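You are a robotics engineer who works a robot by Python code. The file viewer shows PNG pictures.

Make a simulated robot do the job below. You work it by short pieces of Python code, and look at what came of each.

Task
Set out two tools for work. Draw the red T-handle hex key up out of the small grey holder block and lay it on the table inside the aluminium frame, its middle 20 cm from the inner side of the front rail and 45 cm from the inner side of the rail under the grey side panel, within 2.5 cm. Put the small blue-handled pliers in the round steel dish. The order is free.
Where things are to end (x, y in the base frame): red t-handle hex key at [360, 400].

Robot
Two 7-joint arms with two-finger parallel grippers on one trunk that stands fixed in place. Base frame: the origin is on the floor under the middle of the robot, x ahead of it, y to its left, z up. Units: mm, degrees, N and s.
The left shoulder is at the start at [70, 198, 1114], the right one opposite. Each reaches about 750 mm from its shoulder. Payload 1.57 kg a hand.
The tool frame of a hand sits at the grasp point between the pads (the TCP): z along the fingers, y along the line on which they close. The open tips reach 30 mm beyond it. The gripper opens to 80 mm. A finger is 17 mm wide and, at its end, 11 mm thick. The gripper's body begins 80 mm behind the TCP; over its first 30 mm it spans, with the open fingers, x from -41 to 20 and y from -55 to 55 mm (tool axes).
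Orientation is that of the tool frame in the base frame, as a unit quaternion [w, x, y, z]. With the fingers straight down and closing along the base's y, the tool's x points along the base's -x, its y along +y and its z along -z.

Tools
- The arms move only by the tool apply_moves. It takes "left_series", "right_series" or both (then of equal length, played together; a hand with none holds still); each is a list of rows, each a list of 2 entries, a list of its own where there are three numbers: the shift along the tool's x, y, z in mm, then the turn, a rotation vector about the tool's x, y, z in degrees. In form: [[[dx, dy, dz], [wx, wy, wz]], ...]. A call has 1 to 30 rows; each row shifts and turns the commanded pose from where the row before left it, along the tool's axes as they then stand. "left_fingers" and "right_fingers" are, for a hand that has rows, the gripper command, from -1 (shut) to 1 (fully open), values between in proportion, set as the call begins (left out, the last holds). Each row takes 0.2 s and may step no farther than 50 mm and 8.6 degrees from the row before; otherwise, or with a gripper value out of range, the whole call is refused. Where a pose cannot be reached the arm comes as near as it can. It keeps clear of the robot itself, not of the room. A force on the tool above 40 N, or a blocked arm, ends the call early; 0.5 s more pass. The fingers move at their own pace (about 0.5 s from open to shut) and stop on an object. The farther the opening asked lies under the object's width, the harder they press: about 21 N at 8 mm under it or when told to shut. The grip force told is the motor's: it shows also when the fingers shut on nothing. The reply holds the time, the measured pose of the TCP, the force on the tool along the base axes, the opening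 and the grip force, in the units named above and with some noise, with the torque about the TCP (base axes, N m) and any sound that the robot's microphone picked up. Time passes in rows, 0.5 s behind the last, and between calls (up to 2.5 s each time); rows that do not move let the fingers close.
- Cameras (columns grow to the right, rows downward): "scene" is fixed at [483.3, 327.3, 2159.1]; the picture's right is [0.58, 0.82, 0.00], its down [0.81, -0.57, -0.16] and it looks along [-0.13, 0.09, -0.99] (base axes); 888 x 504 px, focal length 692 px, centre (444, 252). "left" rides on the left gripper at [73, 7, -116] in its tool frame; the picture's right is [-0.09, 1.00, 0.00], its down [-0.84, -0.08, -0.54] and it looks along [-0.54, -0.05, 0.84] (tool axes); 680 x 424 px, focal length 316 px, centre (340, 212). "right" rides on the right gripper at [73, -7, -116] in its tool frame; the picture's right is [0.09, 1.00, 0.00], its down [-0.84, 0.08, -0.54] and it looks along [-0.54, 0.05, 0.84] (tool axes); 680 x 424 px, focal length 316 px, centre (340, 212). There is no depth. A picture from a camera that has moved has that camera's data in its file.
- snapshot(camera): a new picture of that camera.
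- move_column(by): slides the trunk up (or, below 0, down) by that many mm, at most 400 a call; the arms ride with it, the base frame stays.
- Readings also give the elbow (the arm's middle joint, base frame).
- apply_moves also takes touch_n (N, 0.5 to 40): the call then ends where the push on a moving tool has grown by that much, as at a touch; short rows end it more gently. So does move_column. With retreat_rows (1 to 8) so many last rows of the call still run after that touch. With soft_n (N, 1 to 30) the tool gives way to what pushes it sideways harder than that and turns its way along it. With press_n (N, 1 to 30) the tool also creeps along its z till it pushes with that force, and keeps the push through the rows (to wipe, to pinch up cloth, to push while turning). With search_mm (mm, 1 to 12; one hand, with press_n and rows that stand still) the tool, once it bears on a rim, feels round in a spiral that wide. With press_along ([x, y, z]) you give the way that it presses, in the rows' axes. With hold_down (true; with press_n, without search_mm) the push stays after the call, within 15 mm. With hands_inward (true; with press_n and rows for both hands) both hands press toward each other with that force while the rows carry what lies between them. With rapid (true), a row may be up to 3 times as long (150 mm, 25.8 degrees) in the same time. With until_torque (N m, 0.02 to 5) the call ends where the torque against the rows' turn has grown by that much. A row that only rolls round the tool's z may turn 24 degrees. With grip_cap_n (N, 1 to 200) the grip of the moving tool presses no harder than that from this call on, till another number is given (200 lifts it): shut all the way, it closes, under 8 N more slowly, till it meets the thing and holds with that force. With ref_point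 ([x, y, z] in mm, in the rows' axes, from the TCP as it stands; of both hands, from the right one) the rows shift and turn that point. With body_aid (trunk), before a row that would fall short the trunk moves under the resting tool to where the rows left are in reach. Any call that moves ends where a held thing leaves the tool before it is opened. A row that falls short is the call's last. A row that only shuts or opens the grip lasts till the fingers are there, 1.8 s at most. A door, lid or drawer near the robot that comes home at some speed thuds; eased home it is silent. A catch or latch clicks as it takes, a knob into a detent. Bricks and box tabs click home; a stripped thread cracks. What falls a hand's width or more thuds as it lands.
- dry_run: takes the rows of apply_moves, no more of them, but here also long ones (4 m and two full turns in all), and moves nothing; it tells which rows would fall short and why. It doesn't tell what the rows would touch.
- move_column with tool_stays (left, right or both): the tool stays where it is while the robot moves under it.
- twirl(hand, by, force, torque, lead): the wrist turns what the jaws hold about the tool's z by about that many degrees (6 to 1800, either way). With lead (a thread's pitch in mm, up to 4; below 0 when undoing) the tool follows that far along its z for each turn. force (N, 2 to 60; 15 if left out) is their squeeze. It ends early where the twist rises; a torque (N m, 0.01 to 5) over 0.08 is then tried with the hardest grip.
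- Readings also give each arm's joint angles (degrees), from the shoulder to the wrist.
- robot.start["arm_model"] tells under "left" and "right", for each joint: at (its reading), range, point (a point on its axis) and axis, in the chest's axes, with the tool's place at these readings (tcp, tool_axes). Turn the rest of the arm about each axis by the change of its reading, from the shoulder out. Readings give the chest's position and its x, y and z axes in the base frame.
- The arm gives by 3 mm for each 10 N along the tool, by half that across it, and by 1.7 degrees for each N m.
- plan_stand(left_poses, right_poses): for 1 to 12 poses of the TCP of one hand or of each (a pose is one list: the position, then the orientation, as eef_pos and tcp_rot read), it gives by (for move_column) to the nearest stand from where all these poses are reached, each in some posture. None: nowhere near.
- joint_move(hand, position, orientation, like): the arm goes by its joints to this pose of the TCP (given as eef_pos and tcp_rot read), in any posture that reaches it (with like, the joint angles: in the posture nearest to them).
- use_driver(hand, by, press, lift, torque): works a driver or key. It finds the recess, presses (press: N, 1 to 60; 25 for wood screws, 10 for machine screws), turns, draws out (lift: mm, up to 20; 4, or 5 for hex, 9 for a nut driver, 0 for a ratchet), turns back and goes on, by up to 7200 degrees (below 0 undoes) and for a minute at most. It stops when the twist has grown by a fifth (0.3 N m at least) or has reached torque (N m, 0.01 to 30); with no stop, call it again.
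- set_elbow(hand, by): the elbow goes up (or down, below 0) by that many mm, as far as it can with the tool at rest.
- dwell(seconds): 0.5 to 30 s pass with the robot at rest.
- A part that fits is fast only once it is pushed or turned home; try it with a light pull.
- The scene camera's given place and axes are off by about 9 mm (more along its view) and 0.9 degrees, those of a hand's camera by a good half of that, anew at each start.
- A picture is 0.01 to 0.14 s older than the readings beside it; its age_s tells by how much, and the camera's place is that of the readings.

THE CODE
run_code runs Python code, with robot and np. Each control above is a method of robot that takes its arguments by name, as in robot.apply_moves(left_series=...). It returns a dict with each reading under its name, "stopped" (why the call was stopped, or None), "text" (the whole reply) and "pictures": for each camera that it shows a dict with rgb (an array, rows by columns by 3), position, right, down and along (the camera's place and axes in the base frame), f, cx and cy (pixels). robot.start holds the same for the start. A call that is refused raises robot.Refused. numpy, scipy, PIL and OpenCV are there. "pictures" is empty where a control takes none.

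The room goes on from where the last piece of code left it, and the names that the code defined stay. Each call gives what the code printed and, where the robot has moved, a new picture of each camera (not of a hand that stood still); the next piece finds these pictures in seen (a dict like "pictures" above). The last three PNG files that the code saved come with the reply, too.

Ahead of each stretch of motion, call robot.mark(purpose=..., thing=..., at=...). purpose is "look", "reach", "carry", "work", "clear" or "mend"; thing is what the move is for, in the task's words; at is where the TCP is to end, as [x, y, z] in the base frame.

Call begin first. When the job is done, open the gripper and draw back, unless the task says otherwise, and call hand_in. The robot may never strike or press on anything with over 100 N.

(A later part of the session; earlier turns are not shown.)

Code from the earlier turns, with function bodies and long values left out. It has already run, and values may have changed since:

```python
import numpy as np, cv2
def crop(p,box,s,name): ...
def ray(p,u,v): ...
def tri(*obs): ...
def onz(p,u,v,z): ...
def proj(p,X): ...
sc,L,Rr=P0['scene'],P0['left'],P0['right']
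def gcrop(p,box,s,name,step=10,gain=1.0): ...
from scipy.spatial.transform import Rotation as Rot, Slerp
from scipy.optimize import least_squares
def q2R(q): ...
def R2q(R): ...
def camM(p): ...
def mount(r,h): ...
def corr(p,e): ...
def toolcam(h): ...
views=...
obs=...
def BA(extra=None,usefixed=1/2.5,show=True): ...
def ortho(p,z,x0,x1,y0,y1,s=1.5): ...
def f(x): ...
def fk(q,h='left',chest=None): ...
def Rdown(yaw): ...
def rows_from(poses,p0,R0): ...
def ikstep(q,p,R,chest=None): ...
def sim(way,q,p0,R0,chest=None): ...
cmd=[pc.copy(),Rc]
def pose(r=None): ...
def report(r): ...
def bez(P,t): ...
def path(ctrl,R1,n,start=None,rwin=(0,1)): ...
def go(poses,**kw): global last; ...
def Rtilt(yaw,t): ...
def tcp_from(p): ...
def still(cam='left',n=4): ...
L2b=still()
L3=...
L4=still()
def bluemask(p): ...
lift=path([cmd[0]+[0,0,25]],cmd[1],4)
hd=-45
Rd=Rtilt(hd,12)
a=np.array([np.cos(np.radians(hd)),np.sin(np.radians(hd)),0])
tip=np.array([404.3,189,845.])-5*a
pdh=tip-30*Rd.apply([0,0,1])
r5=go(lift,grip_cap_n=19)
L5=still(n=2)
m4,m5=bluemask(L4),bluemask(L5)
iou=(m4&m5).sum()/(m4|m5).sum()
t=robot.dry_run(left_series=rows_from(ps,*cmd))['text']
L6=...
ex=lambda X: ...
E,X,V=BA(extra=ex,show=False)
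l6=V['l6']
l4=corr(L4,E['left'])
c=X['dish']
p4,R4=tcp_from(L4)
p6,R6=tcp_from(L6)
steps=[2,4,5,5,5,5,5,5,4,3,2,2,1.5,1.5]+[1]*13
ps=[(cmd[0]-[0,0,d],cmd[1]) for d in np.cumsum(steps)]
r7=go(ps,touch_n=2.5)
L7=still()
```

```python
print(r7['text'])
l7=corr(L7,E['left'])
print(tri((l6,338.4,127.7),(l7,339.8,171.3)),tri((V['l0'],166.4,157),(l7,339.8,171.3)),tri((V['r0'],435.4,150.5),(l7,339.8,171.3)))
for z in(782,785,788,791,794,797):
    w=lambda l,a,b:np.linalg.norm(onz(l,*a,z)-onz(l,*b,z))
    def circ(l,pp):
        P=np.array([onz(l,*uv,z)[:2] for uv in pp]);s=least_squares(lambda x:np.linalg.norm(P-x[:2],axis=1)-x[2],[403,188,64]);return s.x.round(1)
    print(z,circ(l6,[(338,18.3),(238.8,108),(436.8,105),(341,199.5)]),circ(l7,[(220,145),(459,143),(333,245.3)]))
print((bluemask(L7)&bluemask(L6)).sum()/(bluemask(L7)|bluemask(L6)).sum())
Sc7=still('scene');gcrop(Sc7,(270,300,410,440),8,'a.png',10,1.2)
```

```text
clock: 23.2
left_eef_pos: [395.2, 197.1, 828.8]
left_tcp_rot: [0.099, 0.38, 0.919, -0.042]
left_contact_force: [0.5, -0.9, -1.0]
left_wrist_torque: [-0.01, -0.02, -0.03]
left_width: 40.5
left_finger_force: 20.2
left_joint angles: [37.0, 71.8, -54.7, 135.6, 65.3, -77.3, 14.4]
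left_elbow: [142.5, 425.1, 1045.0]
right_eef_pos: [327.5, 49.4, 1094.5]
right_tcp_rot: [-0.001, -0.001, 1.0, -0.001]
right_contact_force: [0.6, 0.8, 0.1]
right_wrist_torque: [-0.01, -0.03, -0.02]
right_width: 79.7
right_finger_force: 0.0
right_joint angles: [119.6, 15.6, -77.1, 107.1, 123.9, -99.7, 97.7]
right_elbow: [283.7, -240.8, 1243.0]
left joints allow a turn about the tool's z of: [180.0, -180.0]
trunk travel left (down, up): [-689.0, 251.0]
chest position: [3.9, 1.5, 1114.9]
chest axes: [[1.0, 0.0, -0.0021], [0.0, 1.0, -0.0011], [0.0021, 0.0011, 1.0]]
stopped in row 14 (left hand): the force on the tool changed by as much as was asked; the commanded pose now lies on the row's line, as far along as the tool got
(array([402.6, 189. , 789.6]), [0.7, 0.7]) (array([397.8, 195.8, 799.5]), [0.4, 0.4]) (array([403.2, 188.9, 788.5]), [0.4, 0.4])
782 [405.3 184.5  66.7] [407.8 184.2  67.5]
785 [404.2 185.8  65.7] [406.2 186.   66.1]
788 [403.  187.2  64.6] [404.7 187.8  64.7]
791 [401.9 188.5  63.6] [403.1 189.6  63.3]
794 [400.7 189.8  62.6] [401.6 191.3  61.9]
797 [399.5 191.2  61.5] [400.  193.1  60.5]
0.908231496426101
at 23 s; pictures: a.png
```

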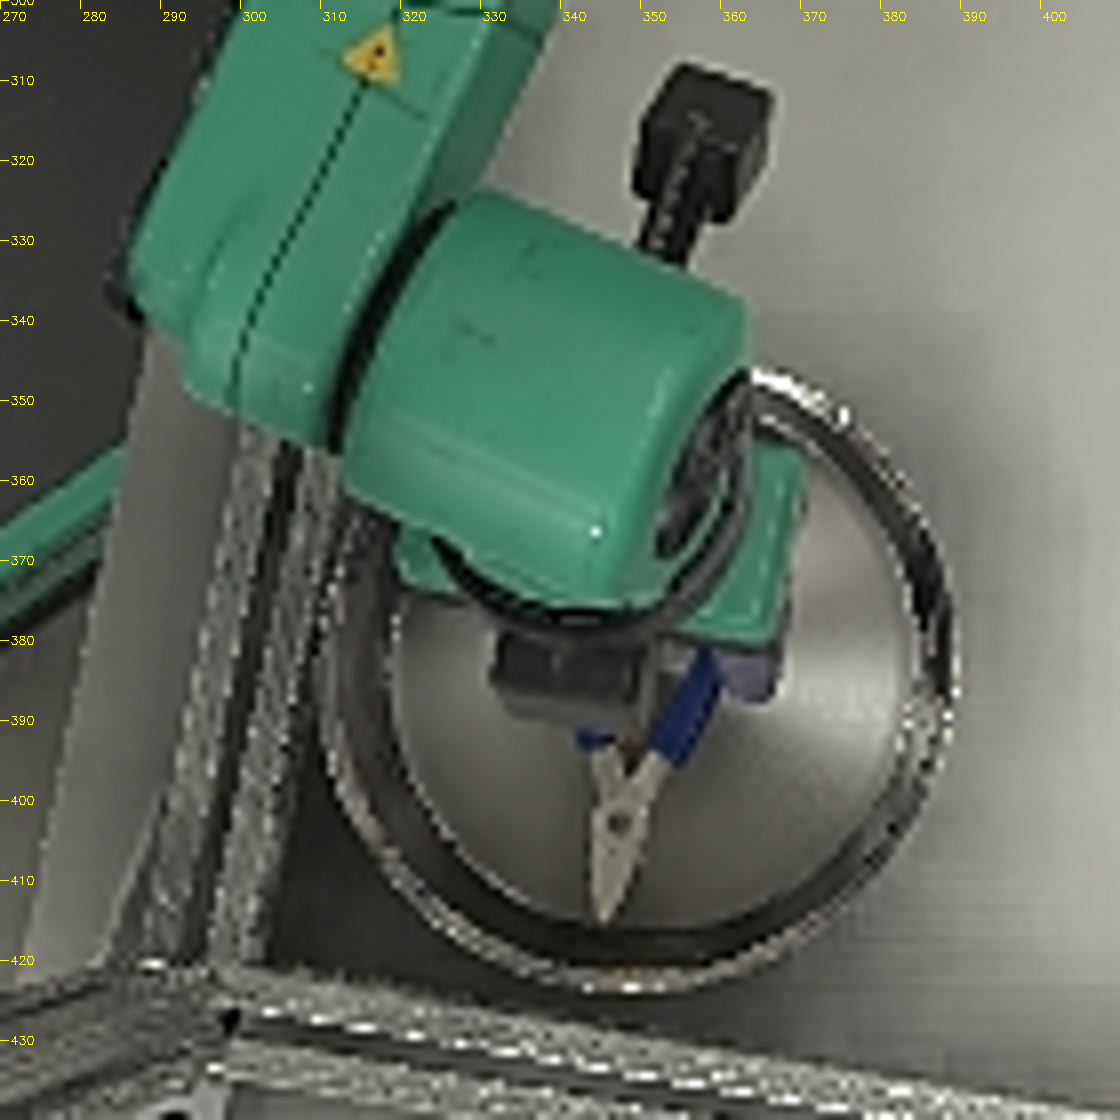

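```python
ps=[(cmd[0]-[0,0,d]-a*min(d/2,1.5),cmd[1]) for d in np.arange(1,9.1,1)]
robot.mark(purpose='carry',thing='small blue-handled pliers',at=ps[-2][0].tolist())
r8=go(ps+[ps[-1]]*2,touch_n=4)
L8=still();print(tcp_from(L8)[0]);gcrop(L8,(170,0,510,290),4,'a.png',20,1.3)
```

```text
stopped stopped in row 4 (left hand): the force on the tool changed by as much as was asked; the commanded pose now lies on the row's line, as far along as the tool got t 24.4
  left_eef_pos [394.2, 197.1, 827.6]
  left_tcp_rot [0.099, 0.38, 0.919, -0.042]
  left_contact_force [0.3, -0.3, -0.1]
  left_wrist_torque [0.02, 0.03, 0.02]
  left_width 40.5
  left_finger_force 20.0
  left_joint angles [36.8, 72.1, -54.6, 135.8, 65.3, -77.1, 14.4]
  left_elbow [139.9, 427.5, 1047.8]
  chest position [4.0, 1.4, 1114.9]
  right_eef_pos [327.5, 49.4, 1094.5]
 + left joints allow a turn about the tool's z of [180.0, -180.0]
 + stopped in row 4 (left hand) the force on the tool changed by as much as was asked; the commanded pose now lies on the row's line, as far along as the tool got
  meas-cmd [0. 0. 0.] [0. 0. 0.]
[393.54680085 196.39946211 827.72593892]
at 24 s; pictures: scene, a.png
```

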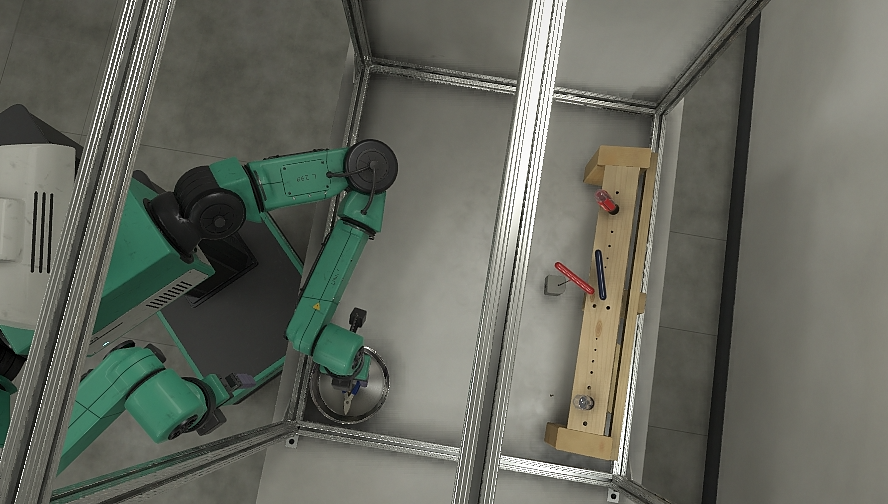

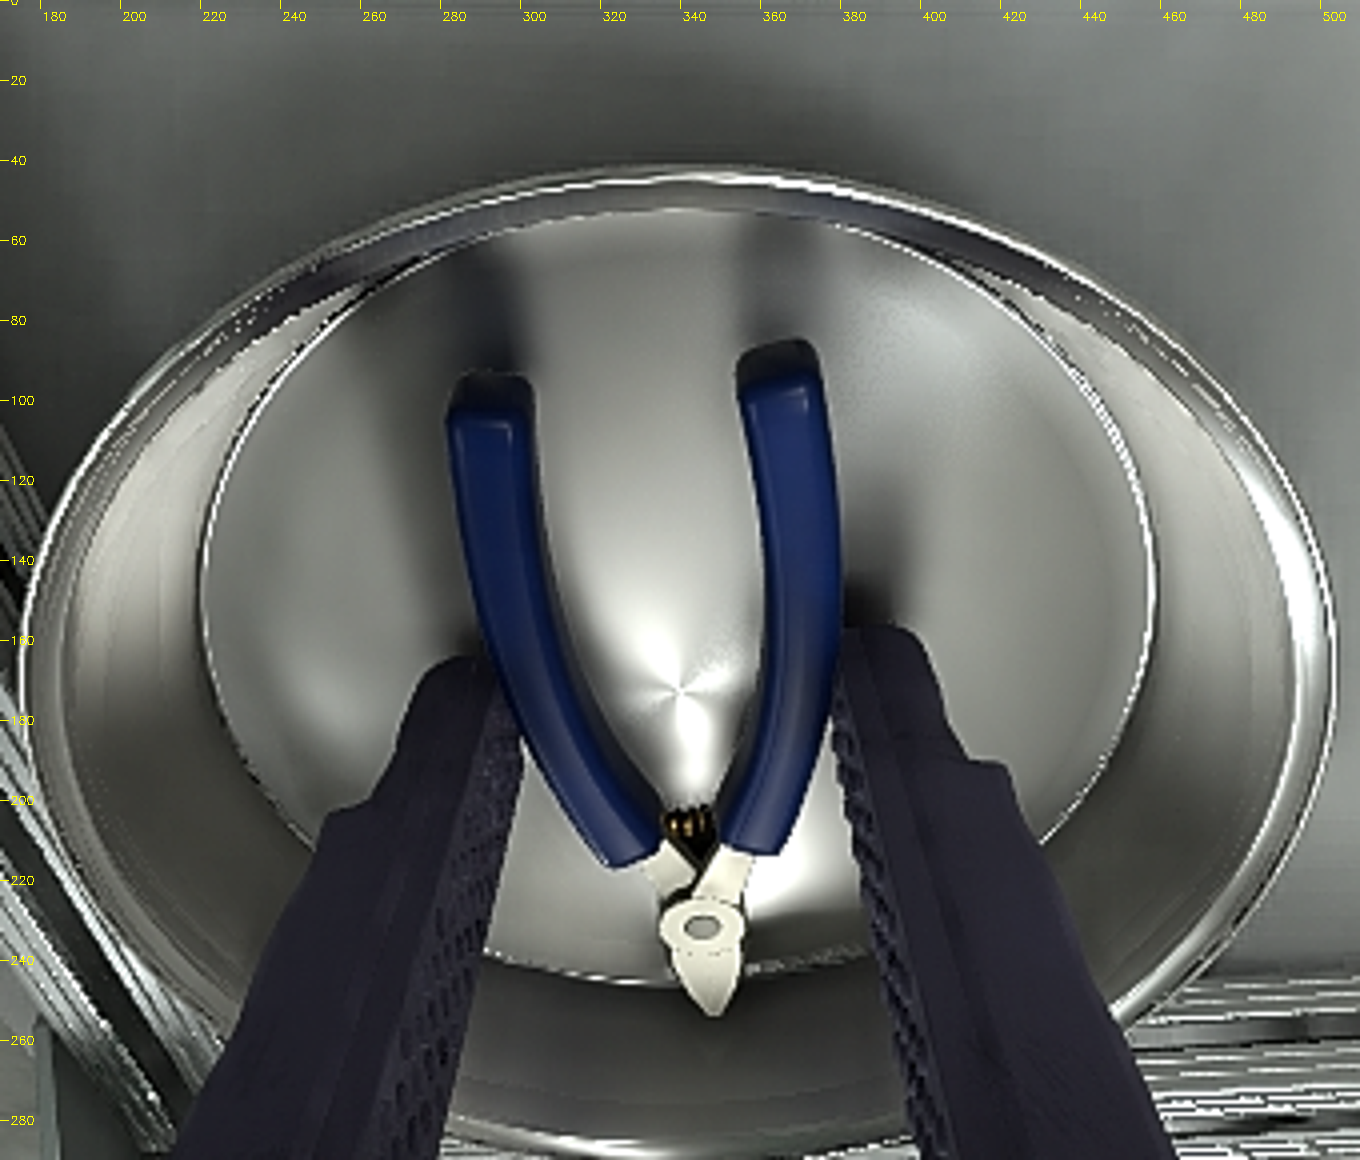

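```python
robot.mark(purpose='clear',thing='small blue-handled pliers',at=cmd[0].tolist())
r9=go([tuple(cmd)],left_fingers=0.68)
L9=still();gcrop(L9,(170,0,510,290),3,'a.png',20,1.3)
Sc9=still('scene',8);gcrop(Sc9,(535,240,620,310),14,'b.png',10,1.1);gcrop(sc,(535,240,620,310),14,'c.png',10,1.1)
```

```text
stopped None t 24.9
  left_eef_pos [394.5, 197.2, 827.7]
  left_tcp_rot [0.098, 0.38, 0.919, -0.042]
  left_contact_force [-0.2, -0.2, 0.4]
  left_wrist_torque [0.03, 0.02, -0.03]
  left_width 67.2
  left_finger_force 0.0
  left_joint angles [36.9, 72.0, -54.6, 135.6, 65.5, -77.2, 14.3]
  left_elbow [139.9, 427.5, 1047.8]
  chest position [4.0, 1.4, 1115.0]
  right_eef_pos [327.5, 49.4, 1094.6]
 + left_mean force [-0.26, -0.21, 0.1]
 + right_mean force [-0.14, 0.15, 0.22]
 + left joints allow a turn about the tool's z of [180.0, -180.0]
  meas-cmd [0.3 0.1 0.1] [ 0.04  0.11 -0.  ]
at 25 s; pictures: scene, left, a.png, b.png, c.png
```

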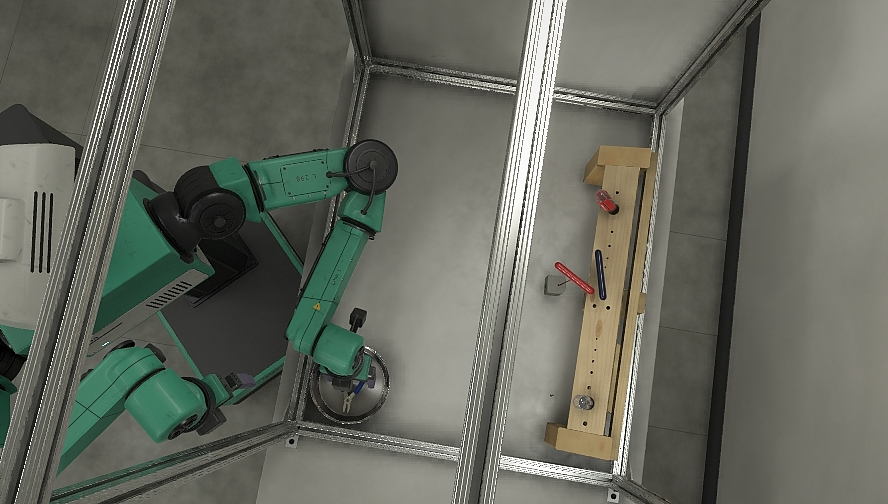

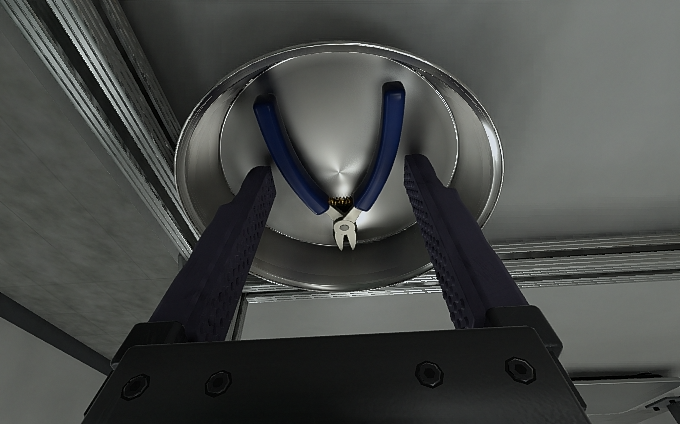

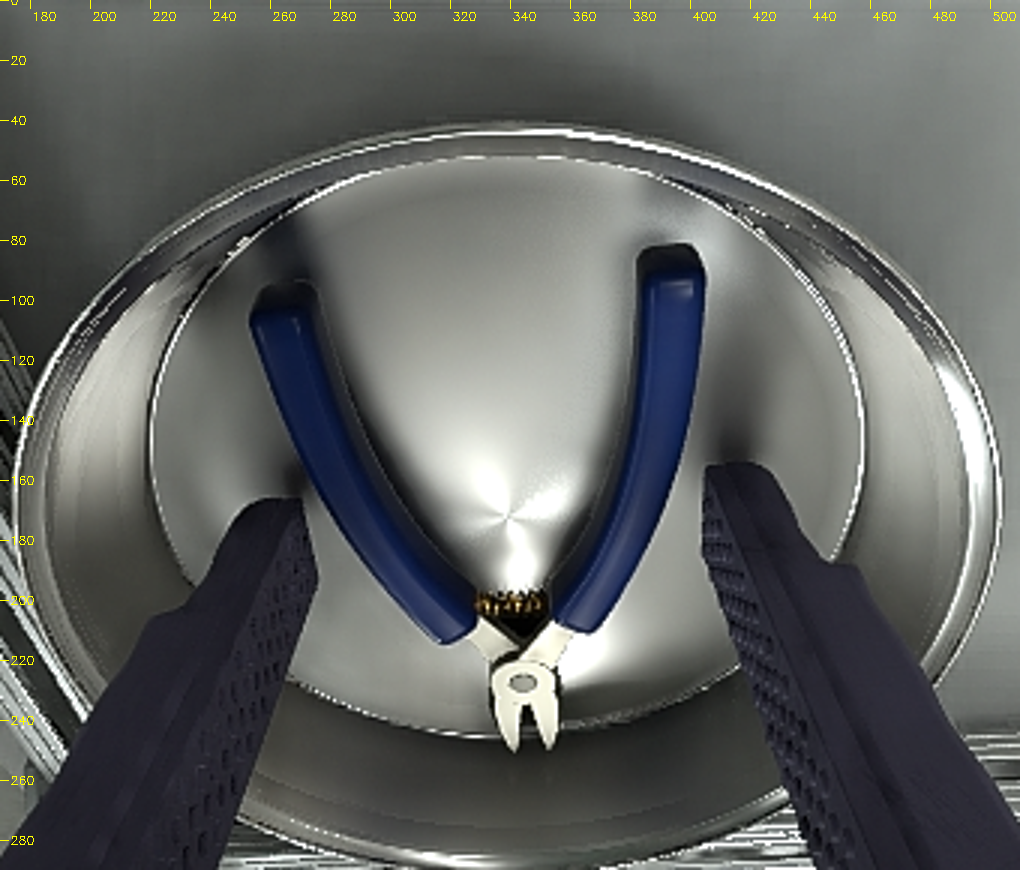

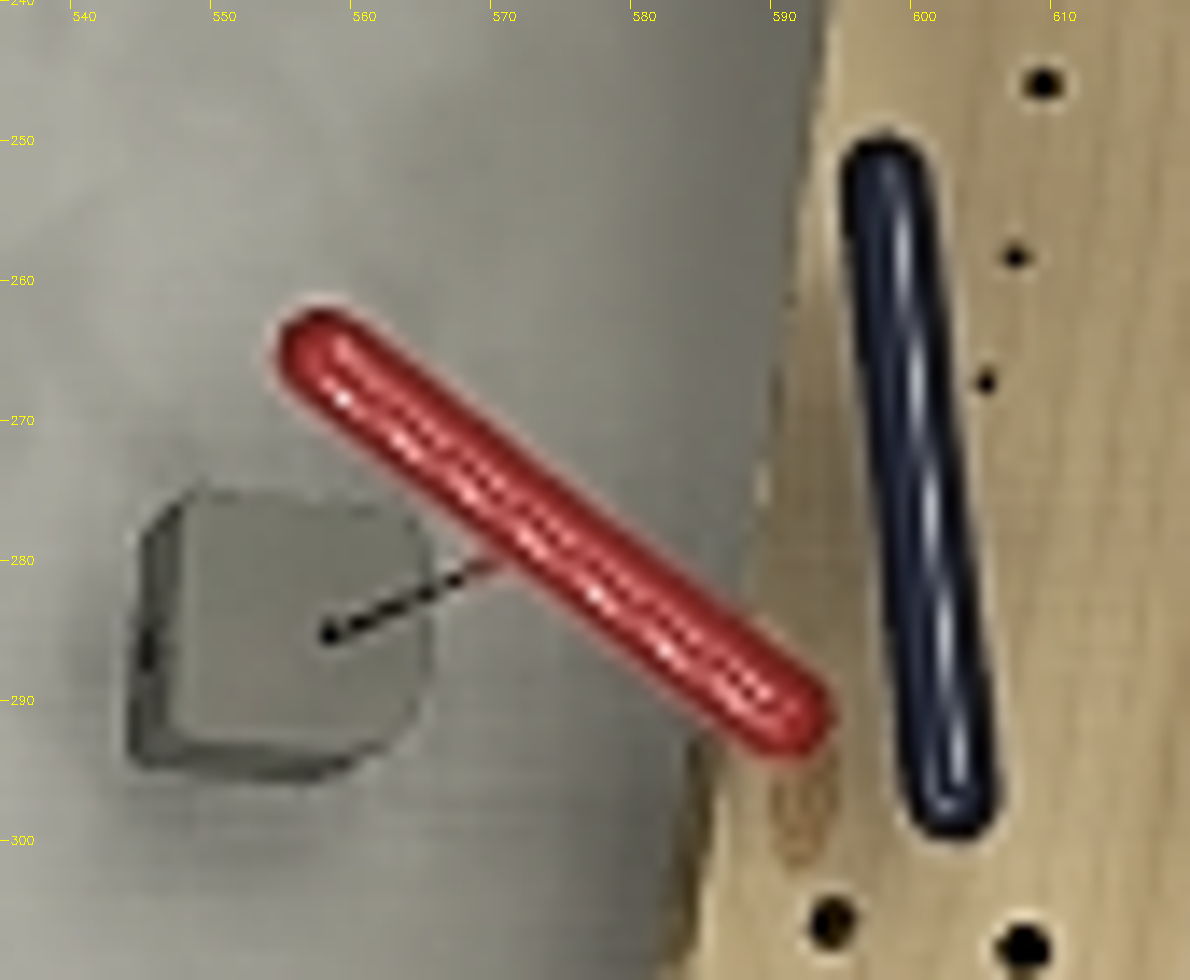

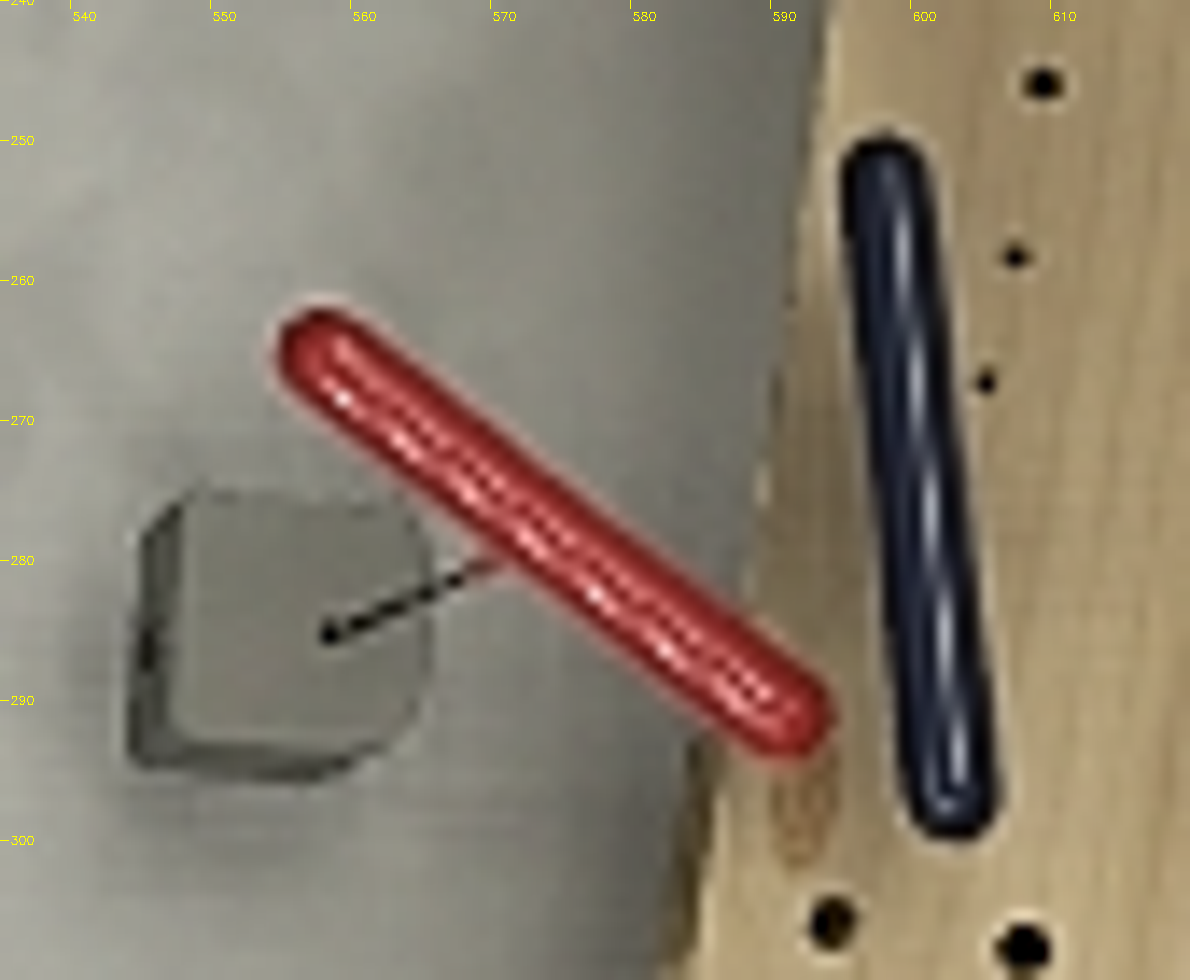

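```python
views['l7']=('left',L7);obs['dish']['l7']=(339.8,171.3)
views['l2']=('left',L2b);views['l3']=('left',L3)
obs['piv2']={'l2':(368,154.2),'l3':(345.3,228.6)}
obs['red1']={'s0':(558.1,265.3),'l0':(547,242.3)};obs['red2']={'s0':(591,290.9),'l0':(548.7,289)}
ex=lambda X:[(X[a][2]-X['bk1'][2])/1 for a in('bk2','footL','footR')]+[(X['dish'][2]-X['bk1'][2]-13.5)/0.7,(X['piv2'][2]-X['pivot'][2])/1.5]
E,X,V=BA(extra=ex,show=False);print(E);print({k:X[k].round(1) for k in('dish','hole','bk1','pivot','piv2','red1','red2','h4')})
hc=(X['red1']+X['red2'])/2;hx=X['red2']-X['red1'];print(hc,hx,np.degrees(np.arctan2(hx[1],hx[0])),hc-X['hole'])
hx/=np.linalg.norm(hx)
g=hc-20*hx
def Rside(yaw,roll=-88): return Rdown(yaw)*Rot.from_euler('x',roll,degrees=True)
for yaw in (17,12,7):
    Rk=Rside(yaw);zt=Rk.apply([0,0,1]);pk=g-23*zt;ppre=pk-50*zt
    up=path([cmd[0]+[0,0,50]],cmd[1],5)
    ps=path([up[-1][0]+[0,100,30],ppre-60*zt-[0,0,40],ppre],Rk,22,start=up[-1])
    rest=[(pk,Rk),(pk+[0,0,55],Rk),(pk+[0,0,55]-60*zt,Rk),(np.array([320,470,880.]),Rdown(yaw)),(np.array([320,470,810.]),Rdown(yaw))]
    print(yaw,robot.dry_run(left_series=rows_from(up[-1:]+ps+rest,*cmd))['text'])
    sim(up[-1:]+ps[3::3]+rest,r9['left_joint angles'],*cmd)
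```

```text
{'scene': array([ 2.57987198, -1.74878937, 14.89723558,  0.66097389,  0.73935954,
        0.32148995]), 'left': array([ 1.30292879,  1.77357107, -2.14209781, -0.04340678,  0.05282545,
       -0.37243111]), 'right': array([ 2.06630348, -2.78368819,  2.1636054 ,  0.43209352, -0.01661766,
       -0.12408203])}
{'dish': array([402.3, 190.6, 791.6]), 'hole': array([482.4, 622.3, 818.9]), 'bk1': array([456.6, 618.6, 778.6]), 'pivot': array([303.9, 553.2, 787.6]), 'piv2': array([251.2, 538.1, 788.3]), 'red1': array([454.8, 613.3, 950.6]), 'red2': array([523.5, 635.1, 945.6]), 'h4': array([506.2, 688.1, 919.1])}
[489.18115465 624.21554333 948.12858399] [68.71009528 21.77019855 -4.98417134] 17.580354166211503 [  6.78777469   1.95434794 129.18489624]
17 every row is in reach
[394. 197. 878.] [ 42.  73. -49. 138.  75. -83.  15.] e0.000 elbow [ 147.  432. 1059.] wrist [ 363.  229. 1083.] housing end [ 281.  181. 1078.]
[396. 223. 884.] [ 44.  73. -51. 139.  70. -90.  19.] e0.000 elbow [ 148.  432. 1060.] wrist [ 360.  225. 1091.] housing end [ 279.  178. 1077.]
[409. 278. 895.] [  47.   71.  -54.  136.   60. -102.   24.] e0.000 elbow [ 157.  428. 1057.] wrist [ 370.  225. 1095.] housing end [ 293.  177. 1067.]
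[438. 359. 908.] [  51.   66.  -61.  123.   44. -113.   23.] e0.000 elbow [ 174.  418. 1048.] wrist [ 408.  240. 1077.] housing end [ 344.  188. 1030.]
[471. 444. 921.] [  60.   60.  -75.  100.   28. -115.   22.] e0.000 elbow [ 203.  402. 1048.] wrist [ 466.  271. 1039.] housing end [416. 226. 972.]
[490. 508. 935.] [  65.   51.  -84.   73.   17. -113.   23.] e0.000 elbow [ 235.  375. 1041.] wrist [518. 309. 997.] housing end [476. 278. 917.]
[493. 540. 947.] [  67.   42.  -91.   51.   13. -110.   26.] e0.000 elbow [ 259.  344. 1033.] wrist [545. 338. 969.] housing end [505. 318. 885.]
[491. 548. 952.] [  67.   37.  -93.   41.   12. -108.   27.] e0.000 elbow [ 269.  328. 1029.] wrist [553. 348. 959.] housing end [512. 332. 875.]
[477. 596. 950.] [  66.   41.  -94.   38.   13. -101.   27.] e0.000 elbow [ 259.  342. 1030.] wrist [538. 396. 958.] housing end [498. 380. 873.]
[ 477.  596. 1005.] [  72.   48.  -92.   49.   10. -106.   21.] e0.000 elbow [ 250.  365. 1055.] wrist [ 538.  396. 1013.] housing end [506. 382. 924.]
[ 494.  539. 1007.] [  73.   42.  -92.   51.    9. -114.   21.] e0.000 elbow [ 265.  346. 1053.] wrist [ 556.  338. 1015.] housing end [524. 325. 926.]
[320. 470. 880.] [ 95. 107. -99. 119.  87. -87.  29.] e0.000 elbow [  24.  446. 1106.] wrist [ 320.  470. 1090.] housing end [ 300.  377. 1090.]
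[320. 470. 810.] [  90.  104. -109.  116.   82.  -73.   30.] e0.000 elbow [  36.  448. 1106.] wrist [ 320.  470. 1020.] housing end [ 299.  377. 1020.]
12 every row is in reach
[394. 197. 878.] [ 42.  73. -49. 138.  75. -83.  15.] e0.000 elbow [ 147.  432. 1059.] wrist [ 363.  229. 1083.] housing end [ 281.  181. 1078.]
[396. 223. 884.] [ 44.  73. -51. 139.  70. -90.  19.] e0.000 elbow [ 147.  433. 1061.] wrist [ 359.  226. 1091.] housing end [ 277.  179. 1077.]
[408. 278. 895.] [  46.   72.  -54.  137.   60. -101.   23.] e0.000 elbow [ 152.  430. 1060.] wrist [ 365.  226. 1094.] housing end [ 288.  179. 1066.]
[434. 358. 908.] [  49.   69.  -60.  126.   43. -111.   22.] e0.000 elbow [ 166.  423. 1051.] wrist [ 397.  240. 1077.] housing end [ 332.  191. 1029.]
[464. 443. 921.] [  54.   63.  -69.  105.   24. -114.   20.] e0.000 elbow [ 188.  409. 1041.] wrist [ 448.  270. 1039.] housing end [399. 227. 970.]
[483. 506. 935.] [  58.   55.  -77.   81.   11. -112.   21.] e0.000 elbow [ 215.  388. 1033.] wrist [495. 306. 997.] housing end [455. 278. 916.]
[486. 538. 947.] [  61.   48.  -83.   63.    5. -111.   24.] e0.000 elbow [ 237.  366. 1027.] wrist [521. 332. 969.] housing end [482. 317. 884.]
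[485. 547. 952.] [  62.   45.  -85.   55.    3. -110.   26.] e0.000 elbow [ 244.  357. 1025.] wrist [529. 342. 959.] housing end [489. 330. 874.]
[475. 596. 950.] [  61.   48.  -85.   51.    4. -102.   26.] e0.000 elbow [ 235.  368. 1028.] wrist [519. 390. 958.] housing end [479. 379. 872.]
[ 475.  596. 1005.] [  66.   53.  -84.   59.    2. -106.   19.] e0.000 elbow [ 229.  383. 1049.] wrist [ 519.  390. 1013.] housing end [488. 381. 923.]
[ 487.  537. 1007.] [  67.   49.  -83.   63.    1. -115.   19.] e0.000 elbow [ 243.  369. 1045.] wrist [ 531.  332. 1015.] housing end [501. 322. 925.]
[320. 470. 880.] [ 77. 107. -85. 119.  90. -82.  24.] e0.000 elbow [  26.  446. 1128.] wrist [ 320.  470. 1090.] housing end [ 300.  377. 1090.]
[320. 470. 810.] [ 72. 103. -93. 116.  85. -69.  25.] e0.000 elbow [  41.  449. 1123.] wrist [ 320.  470. 1020.] housing end [ 298.  378. 1020.]
7 every row is in reach
[394. 197. 878.] [ 42.  73. -49. 138.  75. -83.  15.] e0.000 elbow [ 147.  432. 1059.] wrist [ 363.  229. 1083.] housing end [ 281.  181. 1078.]
[396. 222. 884.] [ 44.  74. -50. 139.  70. -89.  19.] e0.000 elbow [ 146.  433. 1062.] wrist [ 357.  226. 1091.] housing end [ 276.  179. 1076.]
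[406. 277. 895.] [ 45.  74. -53. 138.  59. -99.  23.] e0.000 elbow [ 148.  433. 1062.] wrist [ 360.  228. 1094.] housing end [ 283.  181. 1064.]
[430. 358. 908.] [  47.   71.  -60.  129.   42. -109.   22.] e0.000 elbow [ 156.  428. 1055.] wrist [ 385.  242. 1077.] housing end [ 320.  194. 1027.]
[457. 442. 921.] [  51.   66.  -67.  110.   23. -112.   20.] e0.000 elbow [ 174.  417. 1044.] wrist [ 429.  270. 1039.] housing end [379. 230. 969.]
[475. 505. 935.] [  54.   59.  -75.   89.    9. -111.   21.] e0.000 elbow [ 197.  401. 1034.] wrist [471. 304. 997.] housing end [431. 279. 915.]
[479. 537. 947.] [  57.   54.  -79.   73.    1. -110.   24.] e0.000 elbow [ 216.  384. 1027.] wrist [497. 329. 969.] housing end [457. 317. 883.]
[479. 546. 952.] [  58.   52.  -81.   67.   -1. -110.   25.] e0.000 elbow [ 223.  378. 1024.] wrist [505. 337. 959.] housing end [465. 330. 874.]
[473. 595. 950.] [  58.   54.  -82.   61.    0. -102.   26.] e0.000 elbow [ 215.  386. 1029.] wrist [499. 387. 958.] housing end [458. 379. 872.]
[ 473.  595. 1005.] [  62.   59.  -80.   68.   -1. -105.   19.] e0.000 elbow [ 209.  398. 1049.] wrist [ 499.  387. 1013.] housing end [468. 380. 923.]
[ 480.  536. 1007.] [  63.   55.  -80.   74.   -2. -114.   18.] e0.000 elbow [ 221.  387. 1043.] wrist [ 506.  328. 1015.] housing end [477. 321. 925.]
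[320. 470. 880.] [ 64. 108. -74. 119.  93. -79.  19.] e0.000 elbow [  28.  445. 1144.] wrist [ 320.  470. 1090.] housing end [ 300.  377. 1090.]
[320. 470. 810.] [ 59. 103. -82. 116.  87. -67.  21.] e0.000 elbow [  46.  449. 1134.] wrist [ 320.  470. 1020.] housing end [ 298.  378. 1020.]
at 25 s; pictures: scene
```

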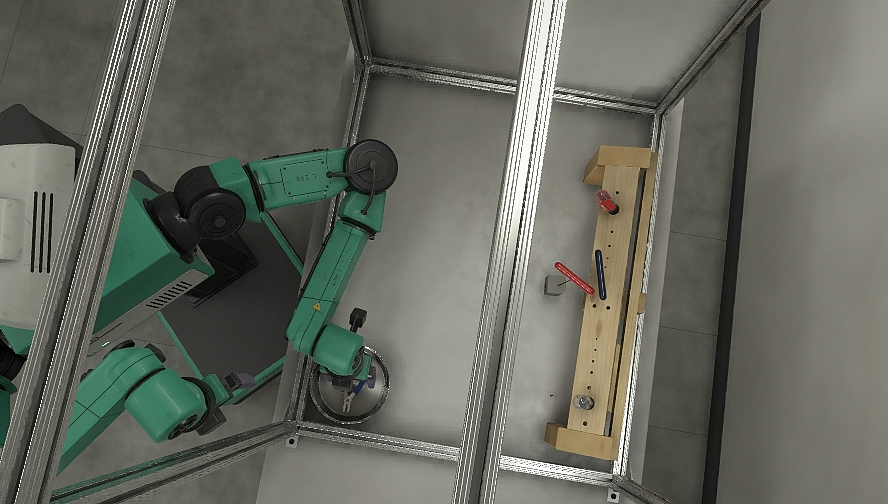

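```python
nrm=np.array([-np.sin(np.radians(17.6)),np.cos(np.radians(17.6)),0])
Rk=Rot.from_rotvec(nrm*np.radians(2.5))*Rside(12);print(Rk.apply([-1,0,0]),hx)
zt=Rk.apply([0,0,1]);pk=g-23*zt;ppre=pk-40*zt
up=path([cmd[0]+[0,0,30],cmd[0]+[0,8,45]],cmd[1],5)
ps=path([up[-1][0]+[10,130,20],ppre-50*zt-[0,0,30],ppre],Rk,21,start=up[-1],rwin=(0.06,1))
rows=rows_from(up+ps,*cmd);t=robot.dry_run(left_series=rows)['text'];print(t,max(np.linalg.norm(r[1]) for r in rows),max(np.linalg.norm(r[0]) for r in rows))
sim(up[-1:]+ps[2::3],r9['left_joint angles'],*cmd)
if t.startswith('every') and max(np.linalg.norm(r[1]) for r in rows)<8.6:
    robot.mark(purpose='clear',thing='small blue-handled pliers',at=up[-1][0].tolist())
    r10=go(up)
    if not r10['stopped']:
        robot.mark(purpose='reach',thing='red T-handle hex key',at=ppre.tolist())
        r11=go(ps,left_fingers=0.0)
        L11=still();print(tcp_from(L11)[0]);gcrop(L11,(250,60,680,340),3,'a.png',20,1.4)
```

```text
[ 0.9772447   0.20762528 -0.04341121] [ 0.95102316  0.30132345 -0.0689864 ]
every row is in reach 8.438519588901078 32.343408219994544
[394. 205. 873.] [ 42.  75. -50. 138.  75. -82.  13.] e0.000 elbow [ 141.  435. 1063.] wrist [ 363.  237. 1078.] housing end [ 282.  187. 1073.]
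[396. 225. 876.] [ 42.  78. -49. 137.  75. -82.  12.] e0.000 elbow [ 134.  439. 1072.] wrist [ 363.  250. 1082.] housing end [ 285.  197. 1075.]
[407. 282. 885.] [ 43.  80. -50. 135.  69. -88.  14.] e0.000 elbow [ 129.  441. 1079.] wrist [ 368.  265. 1091.] housing end [ 294.  208. 1072.]
[431. 366. 900.] [  45.   76.  -53.  127.   52. -100.   15.] e0.000 elbow [ 141.  436. 1068.] wrist [ 392.  279. 1087.] housing end [ 329.  221. 1047.]
[461. 453. 919.] [  50.   67.  -62.  108.   30. -109.   14.] e0.000 elbow [ 170.  420. 1048.] wrist [ 438.  297. 1057.] housing end [392. 246. 992.]
[480. 517. 936.] [  55.   58.  -71.   84.   11. -110.   15.] e0.000 elbow [ 204.  396. 1033.] wrist [ 487.  321. 1011.] housing end [451. 288. 930.]
[484. 548. 948.] [  59.   49.  -78.   63.    3. -109.   20.] e0.000 elbow [ 231.  370. 1024.] wrist [518. 343. 974.] housing end [482. 326. 888.]
[483. 557. 952.] [  60.   45.  -81.   54.    1. -108.   22.] e0.000 elbow [ 241.  358. 1021.] wrist [527. 351. 960.] housing end [490. 340. 874.]
stopped None t 26.2
  left_eef_pos [393.0, 204.7, 872.8]
  left_tcp_rot [0.096, 0.381, 0.919, -0.038]
  left_contact_force [0.3, 0.7, 0.4]
  left_wrist_torque [0.02, -0.02, 0.02]
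  left_width 67.2
  left_finger_force 0.0
  left_joint angles [41.5, 74.6, -49.3, 138.4, 74.2, -82.7, 14.1]
  left_elbow [141.0, 432.2, 1062.8]
  chest position [3.9, 1.5, 1115.0]
  right_eef_pos [327.4, 49.4, 1094.6]
 + left joints allow a turn about the tool's z of [180.0, -160.0]
  meas-cmd [-1.2 -0.4  0.2] [ 0.56  0.14 -0.07]
stopped None t 31.0
  left_eef_pos [484.8, 555.9, 953.9]
  left_tcp_rot [-0.087, -0.059, 0.717, 0.689]
  left_contact_force [-0.7, 0.4, -0.1]
  left_wrist_torque [-0.01, 0.01, 0.02]
  left_width 40.1
  left_finger_force 0.1
  left_joint angles [59.4, 45.9, -79.5, 55.1, -0.8, -108.9, 21.3]
  left_elbow [238.0, 358.4, 1022.1]
  chest position [4.5, 1.7, 1114.8]
  right_eef_pos [327.4, 49.4, 1094.6]
 + left joints allow a turn about the tool's z of [210.0, -160.0]
  meas-cmd [ 1.5 -0.7  1.9] [ 0.21  0.05 -0.19]
[484.91153578 555.94596062 952.78055177]
at 31 s; pictures: scene, left, a.png
```

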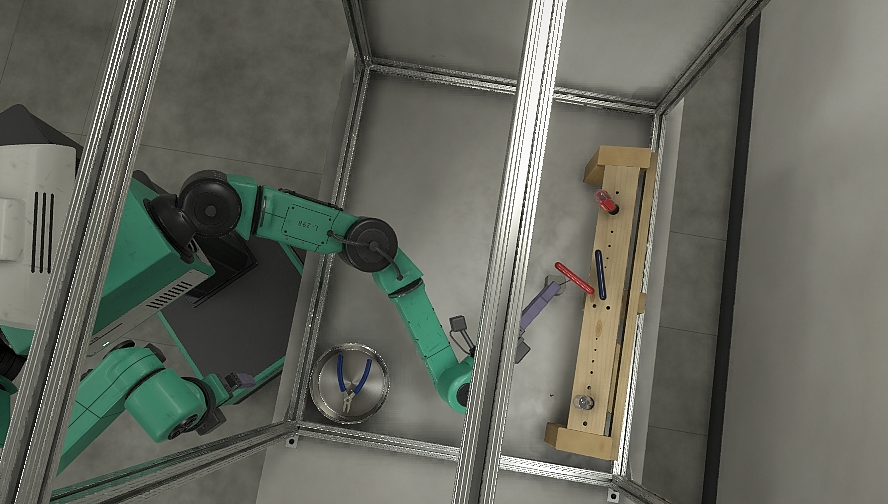

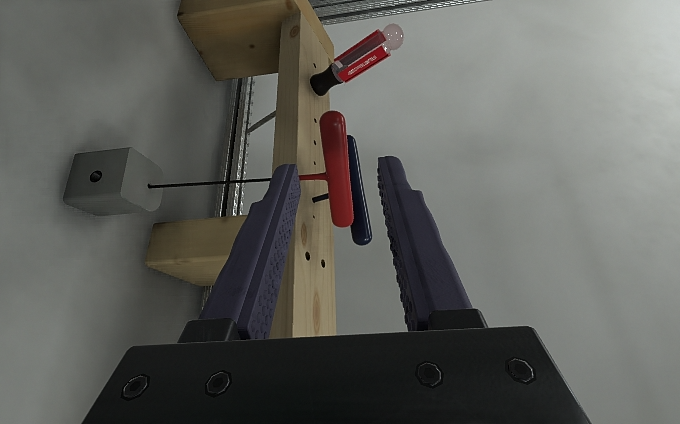

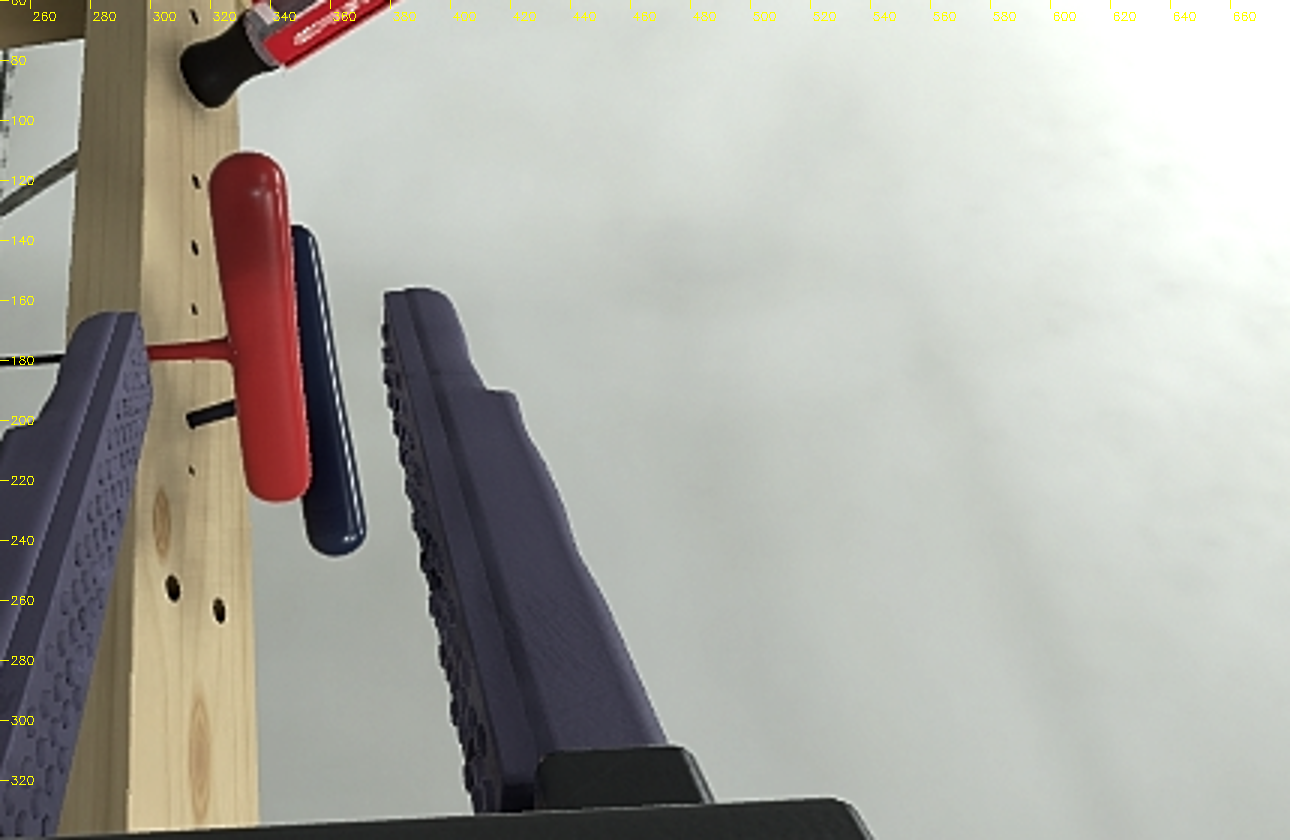

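```python
Sc11=still('scene',8)
gcrop(Sc11,(510,250,610,345),12,'a.png',10,1.1)
gcrop(L11,(270,100,410,275),8,'b.png',10,1.4)
gcrop(L11,(50,130,190,230),9,'c.png',10,1.8)
l11=corr(L11,E['left'])
for k in('red1','red2','hole','bk1','bk2','bk3','bkh','h2','h3','h4'): print(k,proj(l11,X[k]).round(1))
p,R=tcp_from(L11)
for t in[(8.5,20,30),(-8.5,20,30),(8.5,-20,30),(-8.5,-20,30)]: print(t,proj(V['s0'],p+R.apply(t)).round(1),proj(l11,p+R.apply(t)).round(1))
```

```text
red1 [333.8 122.7]
red2 [341.6 218.8]
hole [147.5 186.3]
bk1 [ 72.9 156. ]
bk2 [ 60.7 203.2]
bk3 [127.9 148.2]
bkh [ 93.5 175.5]
h2 [312.8 143.6]
h3 [312.8 164.2]
h4 [312.4 179.6]
(8.5, 20, 30) [552.5 281. ] [375.4 156.8]
(-8.5, 20, 30) [559.9 287.7] [376.3 186.6]
(8.5, -20, 30) [547.5 283.9] [296.6 163.1]
(-8.5, -20, 30) [554.7 290.4] [301.7 192.3]
at 31 s; pictures: a.png, b.png, c.png
```

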